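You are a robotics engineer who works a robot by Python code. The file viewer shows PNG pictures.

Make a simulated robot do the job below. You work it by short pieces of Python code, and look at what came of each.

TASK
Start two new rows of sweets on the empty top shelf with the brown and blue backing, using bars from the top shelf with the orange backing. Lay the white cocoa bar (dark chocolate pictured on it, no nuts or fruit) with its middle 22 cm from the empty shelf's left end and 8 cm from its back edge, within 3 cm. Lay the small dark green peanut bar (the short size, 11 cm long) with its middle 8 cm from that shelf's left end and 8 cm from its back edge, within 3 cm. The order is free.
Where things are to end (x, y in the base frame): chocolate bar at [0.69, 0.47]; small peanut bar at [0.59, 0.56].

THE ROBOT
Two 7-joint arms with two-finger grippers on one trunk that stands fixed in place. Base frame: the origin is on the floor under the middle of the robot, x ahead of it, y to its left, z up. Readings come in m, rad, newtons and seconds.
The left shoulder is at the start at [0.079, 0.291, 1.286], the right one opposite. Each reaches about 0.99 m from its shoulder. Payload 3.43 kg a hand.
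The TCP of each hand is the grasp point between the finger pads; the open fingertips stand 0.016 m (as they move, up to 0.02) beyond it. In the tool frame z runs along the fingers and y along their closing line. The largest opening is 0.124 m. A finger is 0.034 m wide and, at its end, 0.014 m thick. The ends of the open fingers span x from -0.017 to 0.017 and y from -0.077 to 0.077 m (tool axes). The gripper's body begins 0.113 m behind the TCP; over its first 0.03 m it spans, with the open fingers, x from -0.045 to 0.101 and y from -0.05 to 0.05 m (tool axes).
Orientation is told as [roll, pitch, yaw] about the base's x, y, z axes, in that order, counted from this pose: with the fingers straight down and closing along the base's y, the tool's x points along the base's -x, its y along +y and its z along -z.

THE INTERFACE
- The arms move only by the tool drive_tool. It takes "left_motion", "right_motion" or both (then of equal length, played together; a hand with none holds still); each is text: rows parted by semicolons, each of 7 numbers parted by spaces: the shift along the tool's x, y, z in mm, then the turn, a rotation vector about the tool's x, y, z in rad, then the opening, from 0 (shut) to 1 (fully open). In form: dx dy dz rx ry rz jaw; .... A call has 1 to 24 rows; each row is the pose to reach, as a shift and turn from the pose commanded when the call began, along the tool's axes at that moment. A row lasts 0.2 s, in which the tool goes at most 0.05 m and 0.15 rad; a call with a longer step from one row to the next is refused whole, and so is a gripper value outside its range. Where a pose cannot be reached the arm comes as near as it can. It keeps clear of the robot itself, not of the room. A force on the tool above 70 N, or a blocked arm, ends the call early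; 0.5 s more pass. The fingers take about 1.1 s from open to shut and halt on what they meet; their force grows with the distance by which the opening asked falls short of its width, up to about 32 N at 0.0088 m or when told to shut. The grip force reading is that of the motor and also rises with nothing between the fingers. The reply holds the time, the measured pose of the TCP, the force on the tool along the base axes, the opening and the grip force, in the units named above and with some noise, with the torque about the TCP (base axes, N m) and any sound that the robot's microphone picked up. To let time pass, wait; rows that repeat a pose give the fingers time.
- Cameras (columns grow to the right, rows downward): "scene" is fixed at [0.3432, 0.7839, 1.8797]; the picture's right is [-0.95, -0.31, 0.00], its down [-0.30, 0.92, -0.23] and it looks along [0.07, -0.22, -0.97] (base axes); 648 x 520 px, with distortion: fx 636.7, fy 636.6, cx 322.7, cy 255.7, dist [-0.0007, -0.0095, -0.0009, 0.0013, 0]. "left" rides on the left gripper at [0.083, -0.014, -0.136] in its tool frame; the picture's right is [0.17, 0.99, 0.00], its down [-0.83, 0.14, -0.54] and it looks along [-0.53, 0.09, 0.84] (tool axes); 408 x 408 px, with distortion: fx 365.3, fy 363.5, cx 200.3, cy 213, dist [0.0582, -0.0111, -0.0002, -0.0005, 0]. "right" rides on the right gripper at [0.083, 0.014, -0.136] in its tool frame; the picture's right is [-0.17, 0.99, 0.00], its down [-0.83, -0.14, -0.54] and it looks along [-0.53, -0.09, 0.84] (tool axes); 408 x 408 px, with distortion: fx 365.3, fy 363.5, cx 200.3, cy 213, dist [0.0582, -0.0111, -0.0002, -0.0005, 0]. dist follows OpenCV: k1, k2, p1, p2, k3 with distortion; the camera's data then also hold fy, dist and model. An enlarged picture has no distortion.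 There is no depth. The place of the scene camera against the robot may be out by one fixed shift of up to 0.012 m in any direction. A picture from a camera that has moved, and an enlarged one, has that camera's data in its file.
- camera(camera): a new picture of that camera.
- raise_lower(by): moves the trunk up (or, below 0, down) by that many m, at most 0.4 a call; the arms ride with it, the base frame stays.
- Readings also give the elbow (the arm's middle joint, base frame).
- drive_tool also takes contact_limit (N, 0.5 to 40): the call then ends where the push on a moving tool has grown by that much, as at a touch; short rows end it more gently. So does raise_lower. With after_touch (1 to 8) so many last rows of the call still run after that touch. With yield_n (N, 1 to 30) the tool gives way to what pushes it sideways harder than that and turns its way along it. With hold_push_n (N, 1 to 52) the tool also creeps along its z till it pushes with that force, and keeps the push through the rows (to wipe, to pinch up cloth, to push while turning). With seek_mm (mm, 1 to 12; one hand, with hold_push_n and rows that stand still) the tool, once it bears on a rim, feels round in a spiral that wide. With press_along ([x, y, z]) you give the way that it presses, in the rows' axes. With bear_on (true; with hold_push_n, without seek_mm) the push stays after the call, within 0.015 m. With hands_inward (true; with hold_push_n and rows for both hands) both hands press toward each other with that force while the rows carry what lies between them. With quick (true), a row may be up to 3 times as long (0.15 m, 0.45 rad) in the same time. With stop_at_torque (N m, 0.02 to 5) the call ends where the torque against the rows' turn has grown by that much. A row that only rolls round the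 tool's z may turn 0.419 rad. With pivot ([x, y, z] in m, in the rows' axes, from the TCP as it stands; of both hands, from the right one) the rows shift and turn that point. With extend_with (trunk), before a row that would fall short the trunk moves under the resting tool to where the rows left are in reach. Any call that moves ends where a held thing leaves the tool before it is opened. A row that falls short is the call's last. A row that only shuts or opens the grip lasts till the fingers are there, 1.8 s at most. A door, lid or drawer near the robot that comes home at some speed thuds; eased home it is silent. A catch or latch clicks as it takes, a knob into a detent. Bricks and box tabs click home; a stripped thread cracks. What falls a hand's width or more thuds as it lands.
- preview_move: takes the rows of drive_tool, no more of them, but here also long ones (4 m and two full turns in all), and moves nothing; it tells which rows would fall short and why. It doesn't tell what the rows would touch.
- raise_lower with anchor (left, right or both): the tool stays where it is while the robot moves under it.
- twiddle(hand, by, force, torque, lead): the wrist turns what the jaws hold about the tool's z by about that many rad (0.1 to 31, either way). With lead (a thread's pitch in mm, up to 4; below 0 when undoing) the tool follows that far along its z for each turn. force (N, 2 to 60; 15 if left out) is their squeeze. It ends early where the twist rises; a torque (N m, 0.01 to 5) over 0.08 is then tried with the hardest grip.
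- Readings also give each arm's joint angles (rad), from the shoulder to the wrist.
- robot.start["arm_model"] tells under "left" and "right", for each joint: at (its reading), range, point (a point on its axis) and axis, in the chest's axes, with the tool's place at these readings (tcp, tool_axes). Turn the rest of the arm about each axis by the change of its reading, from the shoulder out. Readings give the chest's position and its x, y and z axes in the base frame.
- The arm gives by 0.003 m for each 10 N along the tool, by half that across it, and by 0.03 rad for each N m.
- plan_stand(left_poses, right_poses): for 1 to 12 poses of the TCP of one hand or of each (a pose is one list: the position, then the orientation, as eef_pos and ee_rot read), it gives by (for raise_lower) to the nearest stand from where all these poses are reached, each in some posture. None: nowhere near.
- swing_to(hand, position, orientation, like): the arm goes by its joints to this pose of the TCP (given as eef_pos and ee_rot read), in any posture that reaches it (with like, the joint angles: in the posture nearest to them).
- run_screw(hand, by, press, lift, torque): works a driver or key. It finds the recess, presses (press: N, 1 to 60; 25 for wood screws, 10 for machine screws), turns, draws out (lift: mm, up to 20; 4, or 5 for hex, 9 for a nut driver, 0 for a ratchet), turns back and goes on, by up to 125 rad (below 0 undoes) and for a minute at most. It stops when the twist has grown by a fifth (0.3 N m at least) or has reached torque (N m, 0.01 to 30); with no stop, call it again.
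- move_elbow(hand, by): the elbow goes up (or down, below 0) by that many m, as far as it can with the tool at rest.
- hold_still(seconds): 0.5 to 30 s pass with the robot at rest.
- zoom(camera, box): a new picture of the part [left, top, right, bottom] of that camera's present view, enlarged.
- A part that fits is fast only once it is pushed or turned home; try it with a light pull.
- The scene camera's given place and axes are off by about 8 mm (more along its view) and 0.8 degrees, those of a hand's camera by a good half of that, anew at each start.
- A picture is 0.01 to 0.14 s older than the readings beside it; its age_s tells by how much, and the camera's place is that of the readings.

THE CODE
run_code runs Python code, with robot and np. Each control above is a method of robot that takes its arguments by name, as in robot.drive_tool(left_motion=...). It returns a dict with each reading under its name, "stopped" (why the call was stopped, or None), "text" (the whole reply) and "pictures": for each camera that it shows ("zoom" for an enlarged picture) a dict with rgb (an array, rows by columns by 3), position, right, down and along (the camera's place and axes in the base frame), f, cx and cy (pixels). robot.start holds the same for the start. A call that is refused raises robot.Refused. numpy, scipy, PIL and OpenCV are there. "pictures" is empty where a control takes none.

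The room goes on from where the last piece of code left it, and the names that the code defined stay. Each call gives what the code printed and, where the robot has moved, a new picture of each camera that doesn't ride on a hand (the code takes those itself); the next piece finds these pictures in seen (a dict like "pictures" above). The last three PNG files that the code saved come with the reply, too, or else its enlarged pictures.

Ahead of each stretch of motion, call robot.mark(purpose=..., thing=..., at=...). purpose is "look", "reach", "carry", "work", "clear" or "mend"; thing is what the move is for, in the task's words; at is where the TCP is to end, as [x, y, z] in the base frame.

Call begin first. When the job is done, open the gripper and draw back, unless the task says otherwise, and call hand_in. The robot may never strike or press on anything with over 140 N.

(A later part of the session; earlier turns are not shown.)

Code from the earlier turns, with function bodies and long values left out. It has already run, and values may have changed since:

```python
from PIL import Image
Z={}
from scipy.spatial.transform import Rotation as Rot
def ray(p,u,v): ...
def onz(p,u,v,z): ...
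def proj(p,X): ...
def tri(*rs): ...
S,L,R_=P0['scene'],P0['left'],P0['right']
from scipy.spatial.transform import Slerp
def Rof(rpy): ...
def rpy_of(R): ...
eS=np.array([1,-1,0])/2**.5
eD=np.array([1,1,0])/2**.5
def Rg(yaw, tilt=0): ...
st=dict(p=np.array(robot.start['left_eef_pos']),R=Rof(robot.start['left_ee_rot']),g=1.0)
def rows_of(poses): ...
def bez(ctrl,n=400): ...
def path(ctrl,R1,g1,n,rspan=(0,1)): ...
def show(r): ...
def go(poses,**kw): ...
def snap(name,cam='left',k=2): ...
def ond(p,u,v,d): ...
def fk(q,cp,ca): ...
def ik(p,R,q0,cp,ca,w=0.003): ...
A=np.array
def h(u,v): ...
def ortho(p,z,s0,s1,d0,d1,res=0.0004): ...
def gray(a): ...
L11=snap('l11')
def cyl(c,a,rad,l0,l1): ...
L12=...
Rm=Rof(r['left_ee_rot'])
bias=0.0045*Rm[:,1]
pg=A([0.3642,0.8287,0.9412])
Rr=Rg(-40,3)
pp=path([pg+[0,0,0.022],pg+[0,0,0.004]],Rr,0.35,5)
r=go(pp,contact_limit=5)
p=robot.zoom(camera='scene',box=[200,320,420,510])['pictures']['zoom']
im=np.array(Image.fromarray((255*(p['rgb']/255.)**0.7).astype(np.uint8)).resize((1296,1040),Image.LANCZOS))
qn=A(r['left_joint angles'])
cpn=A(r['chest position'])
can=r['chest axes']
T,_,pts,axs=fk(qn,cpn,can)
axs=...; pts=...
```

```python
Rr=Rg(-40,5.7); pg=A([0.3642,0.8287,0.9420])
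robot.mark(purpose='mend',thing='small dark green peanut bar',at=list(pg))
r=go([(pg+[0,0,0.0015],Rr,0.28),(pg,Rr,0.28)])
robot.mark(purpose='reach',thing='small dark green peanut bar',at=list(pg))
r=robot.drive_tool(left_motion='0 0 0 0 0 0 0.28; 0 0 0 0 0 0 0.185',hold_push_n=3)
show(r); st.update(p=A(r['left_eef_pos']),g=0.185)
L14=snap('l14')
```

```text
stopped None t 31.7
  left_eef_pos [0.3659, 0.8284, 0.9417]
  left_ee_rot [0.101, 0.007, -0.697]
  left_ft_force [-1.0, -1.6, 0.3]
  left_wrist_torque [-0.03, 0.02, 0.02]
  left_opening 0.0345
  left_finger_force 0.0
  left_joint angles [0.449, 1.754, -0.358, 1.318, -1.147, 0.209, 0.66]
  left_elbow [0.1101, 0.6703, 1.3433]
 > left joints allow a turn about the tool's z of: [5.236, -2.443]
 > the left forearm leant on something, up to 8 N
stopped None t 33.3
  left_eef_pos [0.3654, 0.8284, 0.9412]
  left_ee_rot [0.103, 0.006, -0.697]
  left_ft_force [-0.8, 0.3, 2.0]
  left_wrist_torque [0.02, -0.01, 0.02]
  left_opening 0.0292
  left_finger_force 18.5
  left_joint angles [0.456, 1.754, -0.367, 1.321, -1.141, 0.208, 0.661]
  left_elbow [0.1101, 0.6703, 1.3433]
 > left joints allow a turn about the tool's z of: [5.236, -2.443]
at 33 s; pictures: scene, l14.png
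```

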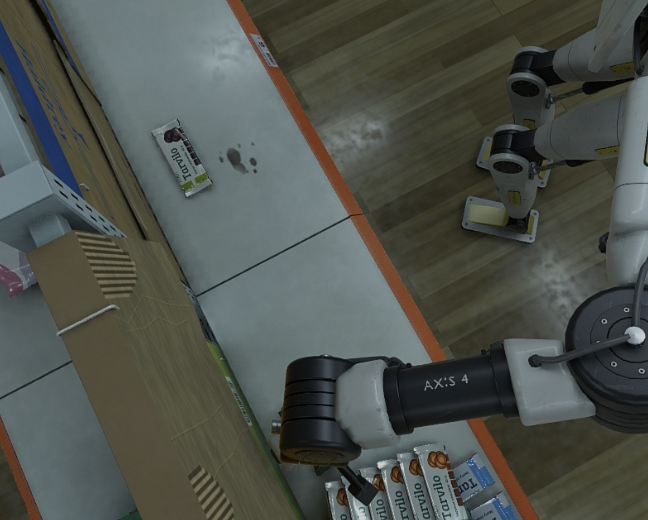

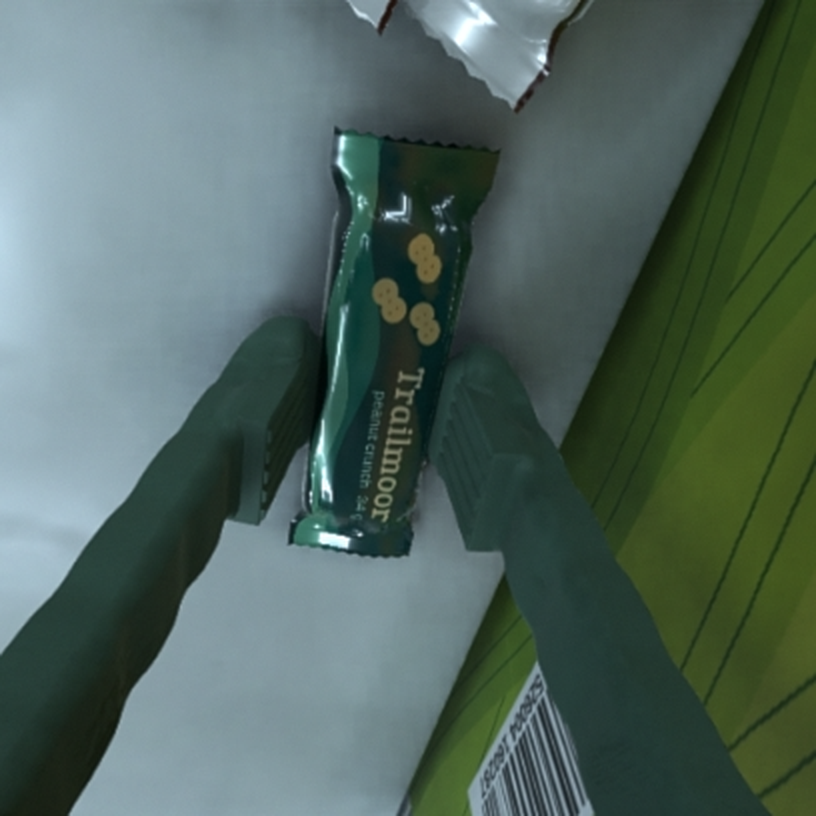

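```python
pe=A([0.591,0.5635,0.9415]); R1=Rg(-45,5.7)
p0=st['p'].copy(); n=15; sl=Slerp([0,1],Rot.from_matrix([st['R'],R1])); pp=[]
C=bez([p0,p0+0.05*eS-0.06*eD,pe-0.10*eS-0.01*eD,pe]); s=np.r_[0,np.cumsum(np.linalg.norm(np.diff(C,axis=0),axis=1))]
zs=[0.947,0.954,0.958,0.960]+[0.961]*8+[0.960,0.957,0.953]
for i in range(1,n+1):
    t=max(0,(i-0.6)/(n-0.6)); u=0.5-0.5*np.cos(np.pi*t)
    p=A([np.interp(u*s[-1],s,C[:,k]) for k in range(3)]); p[2]=zs[i-1]; pp.append((p,sl(u).as_matrix(),0.185))
print([round(p[0]@eD,3) for p in pp])
pv=robot.preview_move(left_motion=rows_of(pp+[(pe,R1,.185)]))['text'];print(pv)
if 'every row' in pv:
    robot.mark(purpose='carry',thing='small dark green peanut bar',at=list(pe))
    r=go(pp)
    L15=snap('l15')
```

```text
[np.float64(0.844), np.float64(0.838), np.float64(0.829), np.float64(0.819), np.float64(0.812), np.float64(0.807), np.float64(0.804), np.float64(0.804), np.float64(0.805), np.float64(0.808), np.float64(0.81), np.float64(0.813), np.float64(0.815), np.float64(0.816), np.float64(0.816)]
every row is in reach
stopped None t 37.0
  left_eef_pos [0.5915, 0.5667, 0.9495]
  left_ee_rot [0.101, 0.002, -0.783]
  left_ft_force [-0.2, 0.1, -1.0]
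  left_wrist_torque [0.01, 0.07, 0.01]
  left_opening 0.0292
  left_finger_force 18.0
  left_joint angles [-0.51, 2.299, 0.468, 1.513, -0.915, 0.302, 1.389]
  left_elbow [0.3213, 0.5686, 1.4076]
 > left joints allow a turn about the tool's z of: [4.538, -1.745]
at 37 s; pictures: scene, l15.png
```

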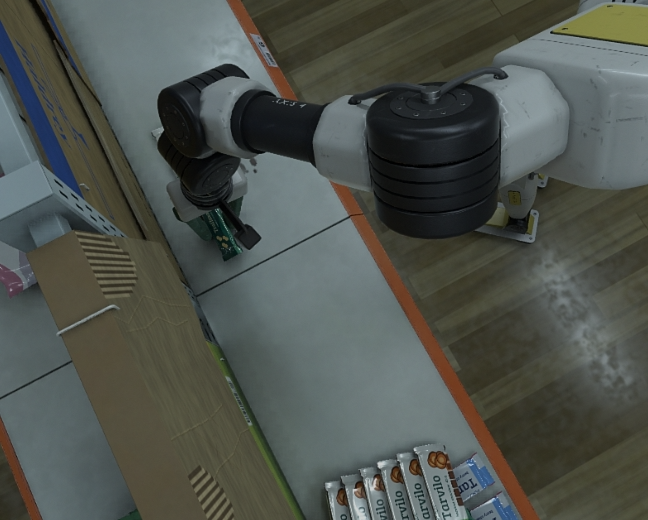

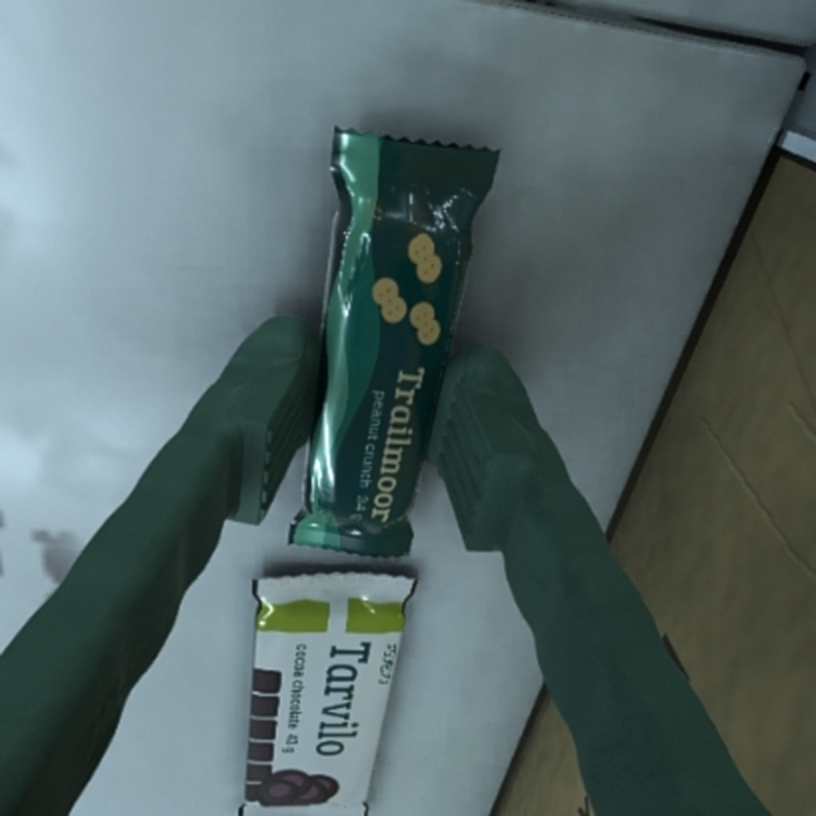

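```python
st['p']=A(r['left_eef_pos']); Rr=st['R']
robot.mark(purpose='carry',thing='small dark green peanut bar',at=[0.5915,0.5647,0.9415])
r=go([(A([0.5915,0.5653,0.9455]),Rr,.185),(A([0.5915,0.5647,0.943]),Rr,.185),(A([0.5915,0.5647,0.9417]),Rr,.185)],contact_limit=4)
pf=A([0.49,0.48,1.08])
robot.mark(purpose='clear',thing='small dark green peanut bar',at=list(pf))
r=go([(st['p']+[0,0,0.0005],st['R'],0.30),(st['p']+[0,0,0.002],st['R'],0.41)])
L16=snap('l16')
r=go(path([st['p']+[-0.005,-0.005,0.11],pf],st['R'],0.41,8))
L17=snap('l17')
p=robot.zoom(camera='scene',box=[110,105,360,305])['pictures']['zoom'];Z['m']=p;Image.fromarray(p['rgb']).resize((1296,1040),Image.LANCZOS).save('m.png')
```

```text
stopped None t 37.9
  left_eef_pos [0.5918, 0.5632, 0.9428]
  left_ee_rot [0.101, 0.002, -0.783]
  left_ft_force [0.6, 0.2, -0.7]
  left_wrist_torque [0.01, 0.0, 0.0]
  left_opening 0.0292
  left_finger_force 18.2
  left_joint angles [-0.527, 2.304, 0.471, 1.51, -0.902, 0.295, 1.396]
  left_elbow [0.3227, 0.5671, 1.4005]
 > left joints allow a turn about the tool's z of: [4.538, -1.745]
stopped None t 39.0
  left_eef_pos [0.591, 0.5626, 0.943]
  left_ee_rot [0.101, 0.0, -0.783]
  left_ft_force [0.2, 0.0, -0.1]
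  left_wrist_torque [0.02, 0.01, 0.02]
  left_opening 0.0502
  left_finger_force 0.0
  left_joint angles [-0.524, 2.304, 0.471, 1.51, -0.904, 0.297, 1.395]
  left_elbow [0.3227, 0.5671, 1.4005]
 > left joints allow a turn about the tool's z of: [4.538, -1.745]
stopped None t 41.0
  left_eef_pos [0.4897, 0.4754, 1.0806]
  left_ee_rot [0.107, -0.001, -0.783]
  left_ft_force [-0.8, 0.1, 0.1]
  left_wrist_torque [0.05, 0.0, -0.02]
  left_opening 0.0502
  left_finger_force 0.0
  left_joint angles [-0.056, 2.222, 0.501, 2.035, -1.192, 0.312, 1.665]
  left_elbow [0.2309, 0.5898, 1.4779]
 > left joints allow a turn about the tool's z of: [4.712, -1.222]
at 41 s; pictures: scene, l16.png, l17.png, m.png
```

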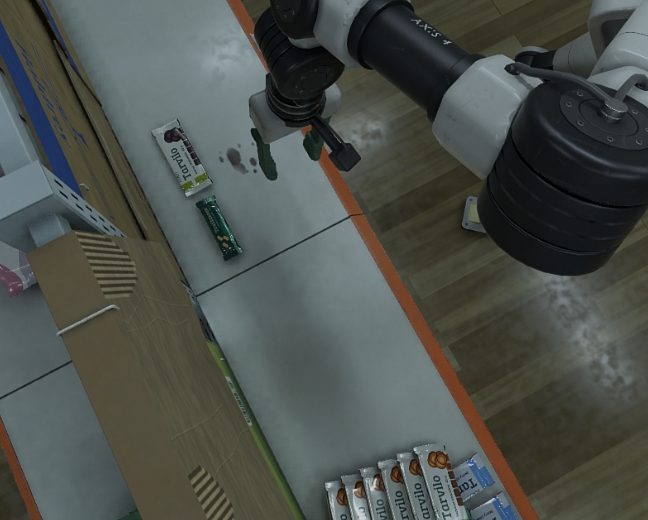

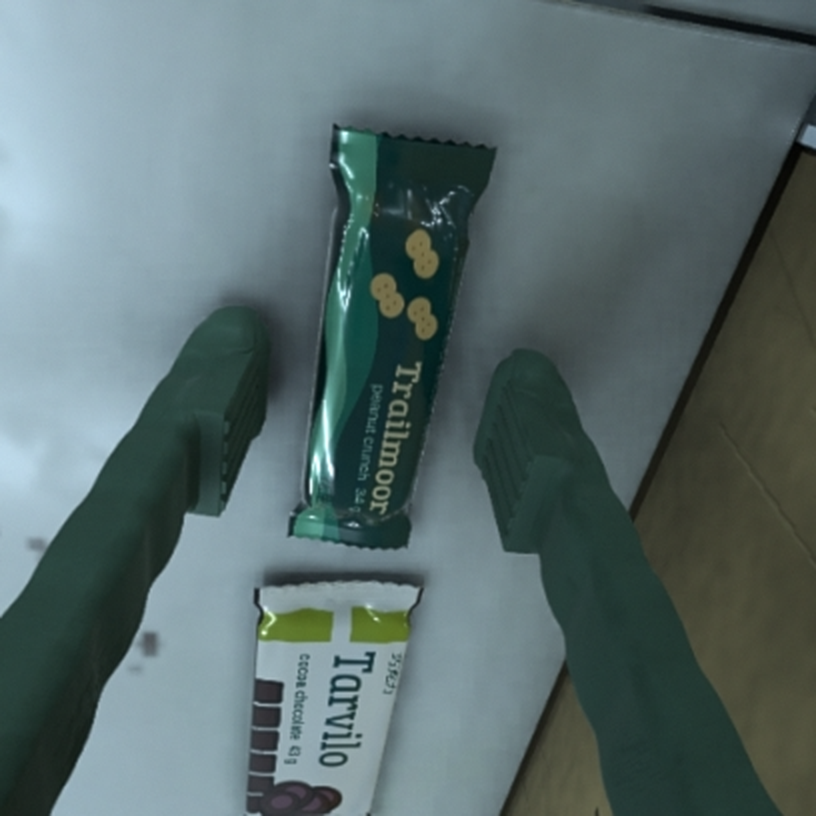

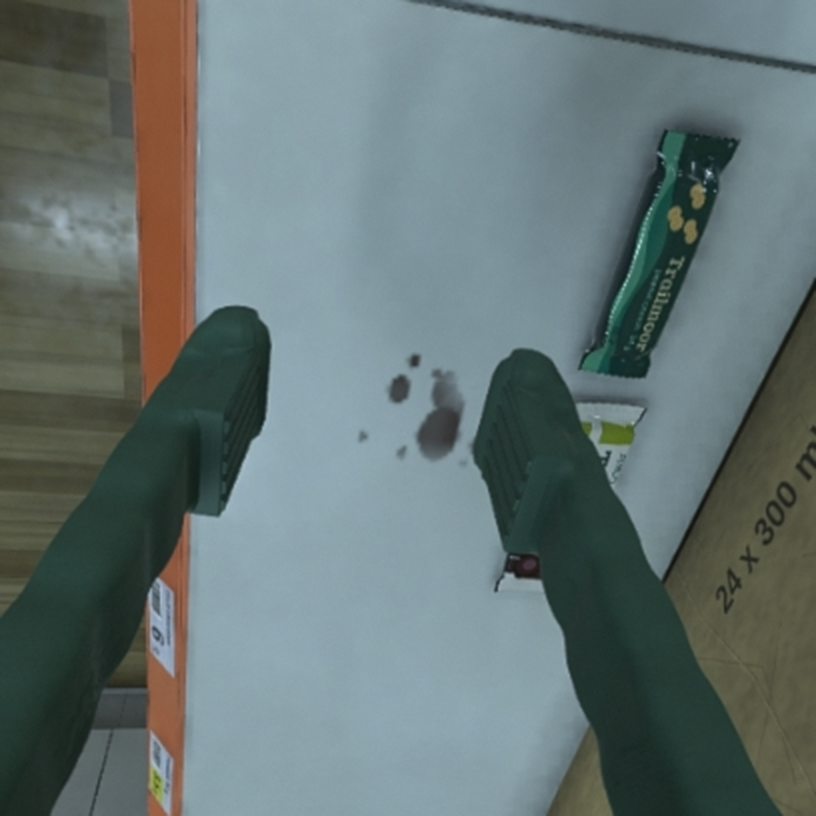

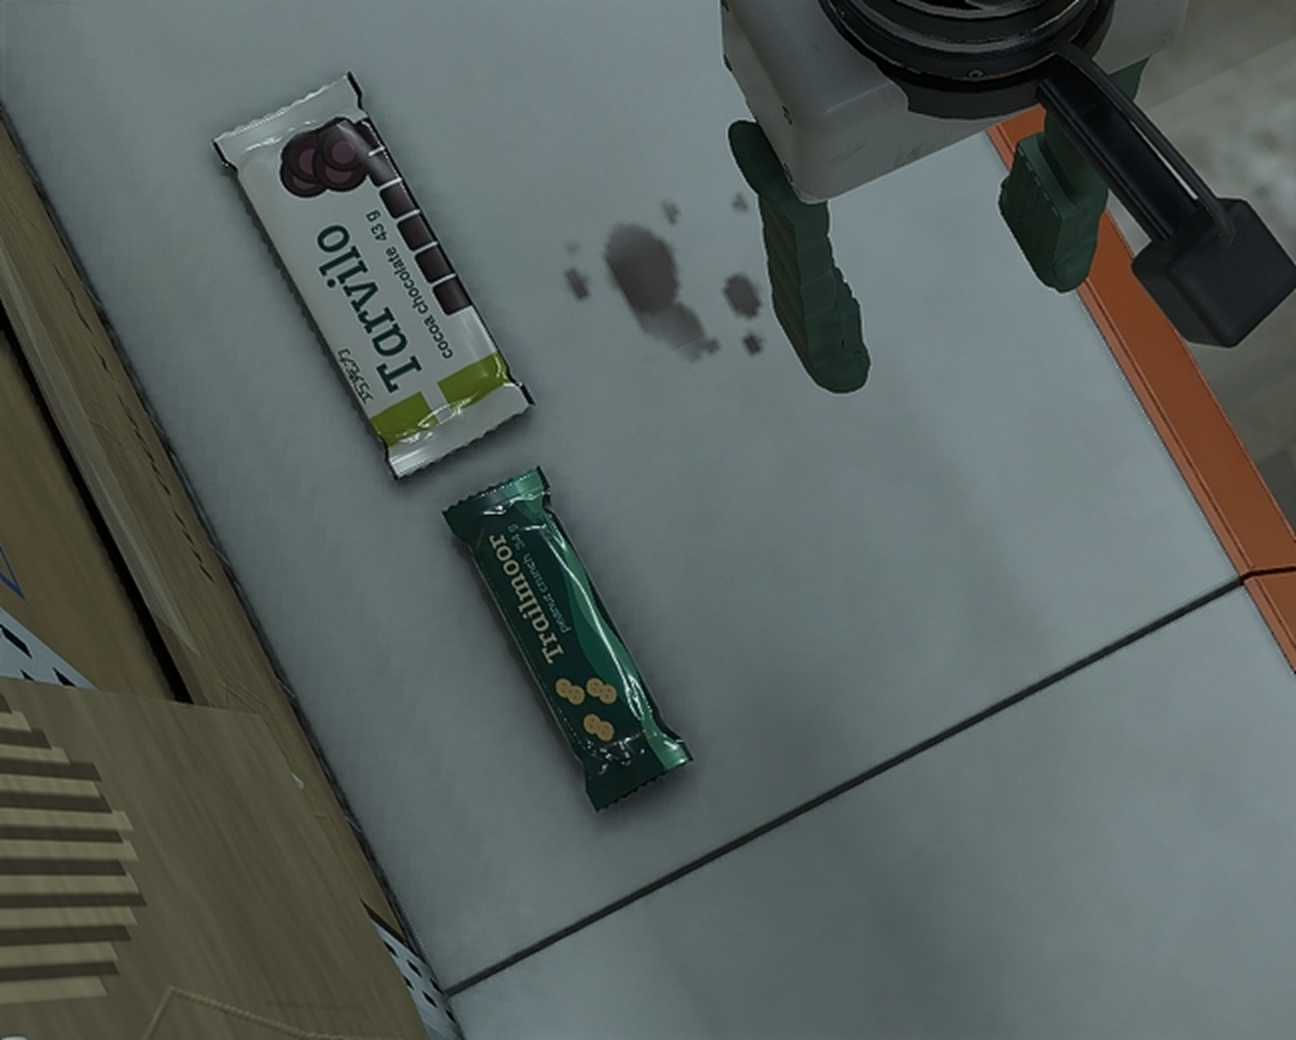

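```python
p=Z['m']; cb=onz(p,*h(446,995),0.92); cf=onz(p,*h(1241,579),0.92); bk=onz(p,*h(0,98),0.92)
ud=(cf-cb)/np.linalg.norm(cf-cb); us=(bk-cb)/np.linalg.norm(bk-cb)
for n,cs,z in [('cocoa',[(213,141),(350,72),(534,404),(397,480)],0.924),('peanut',[(442,512),(539,466),(693,760),(597,812)],0.927)]:
    c=np.mean([onz(p,*h(*q),z) for q in cs],0); print(n,'from left end',(c-cb)@us,'from back',(c-cb)@ud,c)
print('hand cam peanut',np.mean([onz(L16,*h(*q),0.927) for q in [(333,124),(497,147),(408,547),(288,536)]],0)+0.0045*eD)
print('hand cam cocoa',np.mean([onz(L11,*h(*q),0.924) for q in [(289,48),(553,91),(436,588),(261,570)]],0)+0.0045*eD)
a=np.hstack([S['rgb'][380:,180:540],seen['scene']['rgb'][380:,180:540]]);Image.fromarray(a).resize((1440,280)).save('cmp.png')
```

```text
cocoa from left end 0.21468767695309435 from back 0.07943068625989573 [0.6813 0.4819 0.924 ]
peanut from left end 0.07978685346769059 from back 0.08035679602074358 [0.5824 0.5736 0.927 ]
hand cam peanut [0.5922 0.5642 0.927 ]
hand cam cocoa [0.6902 0.4687 0.924 ]
at 41 s; pictures: cmp.png
```

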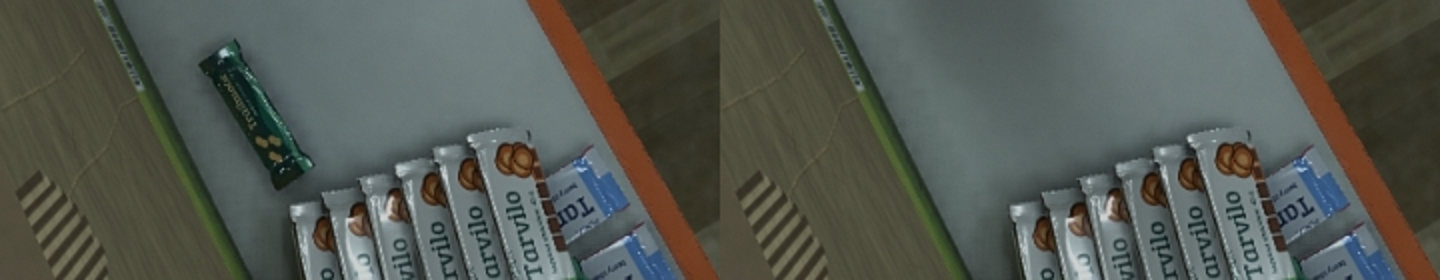

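Request:
hand_in()

```text
Handed in.
```

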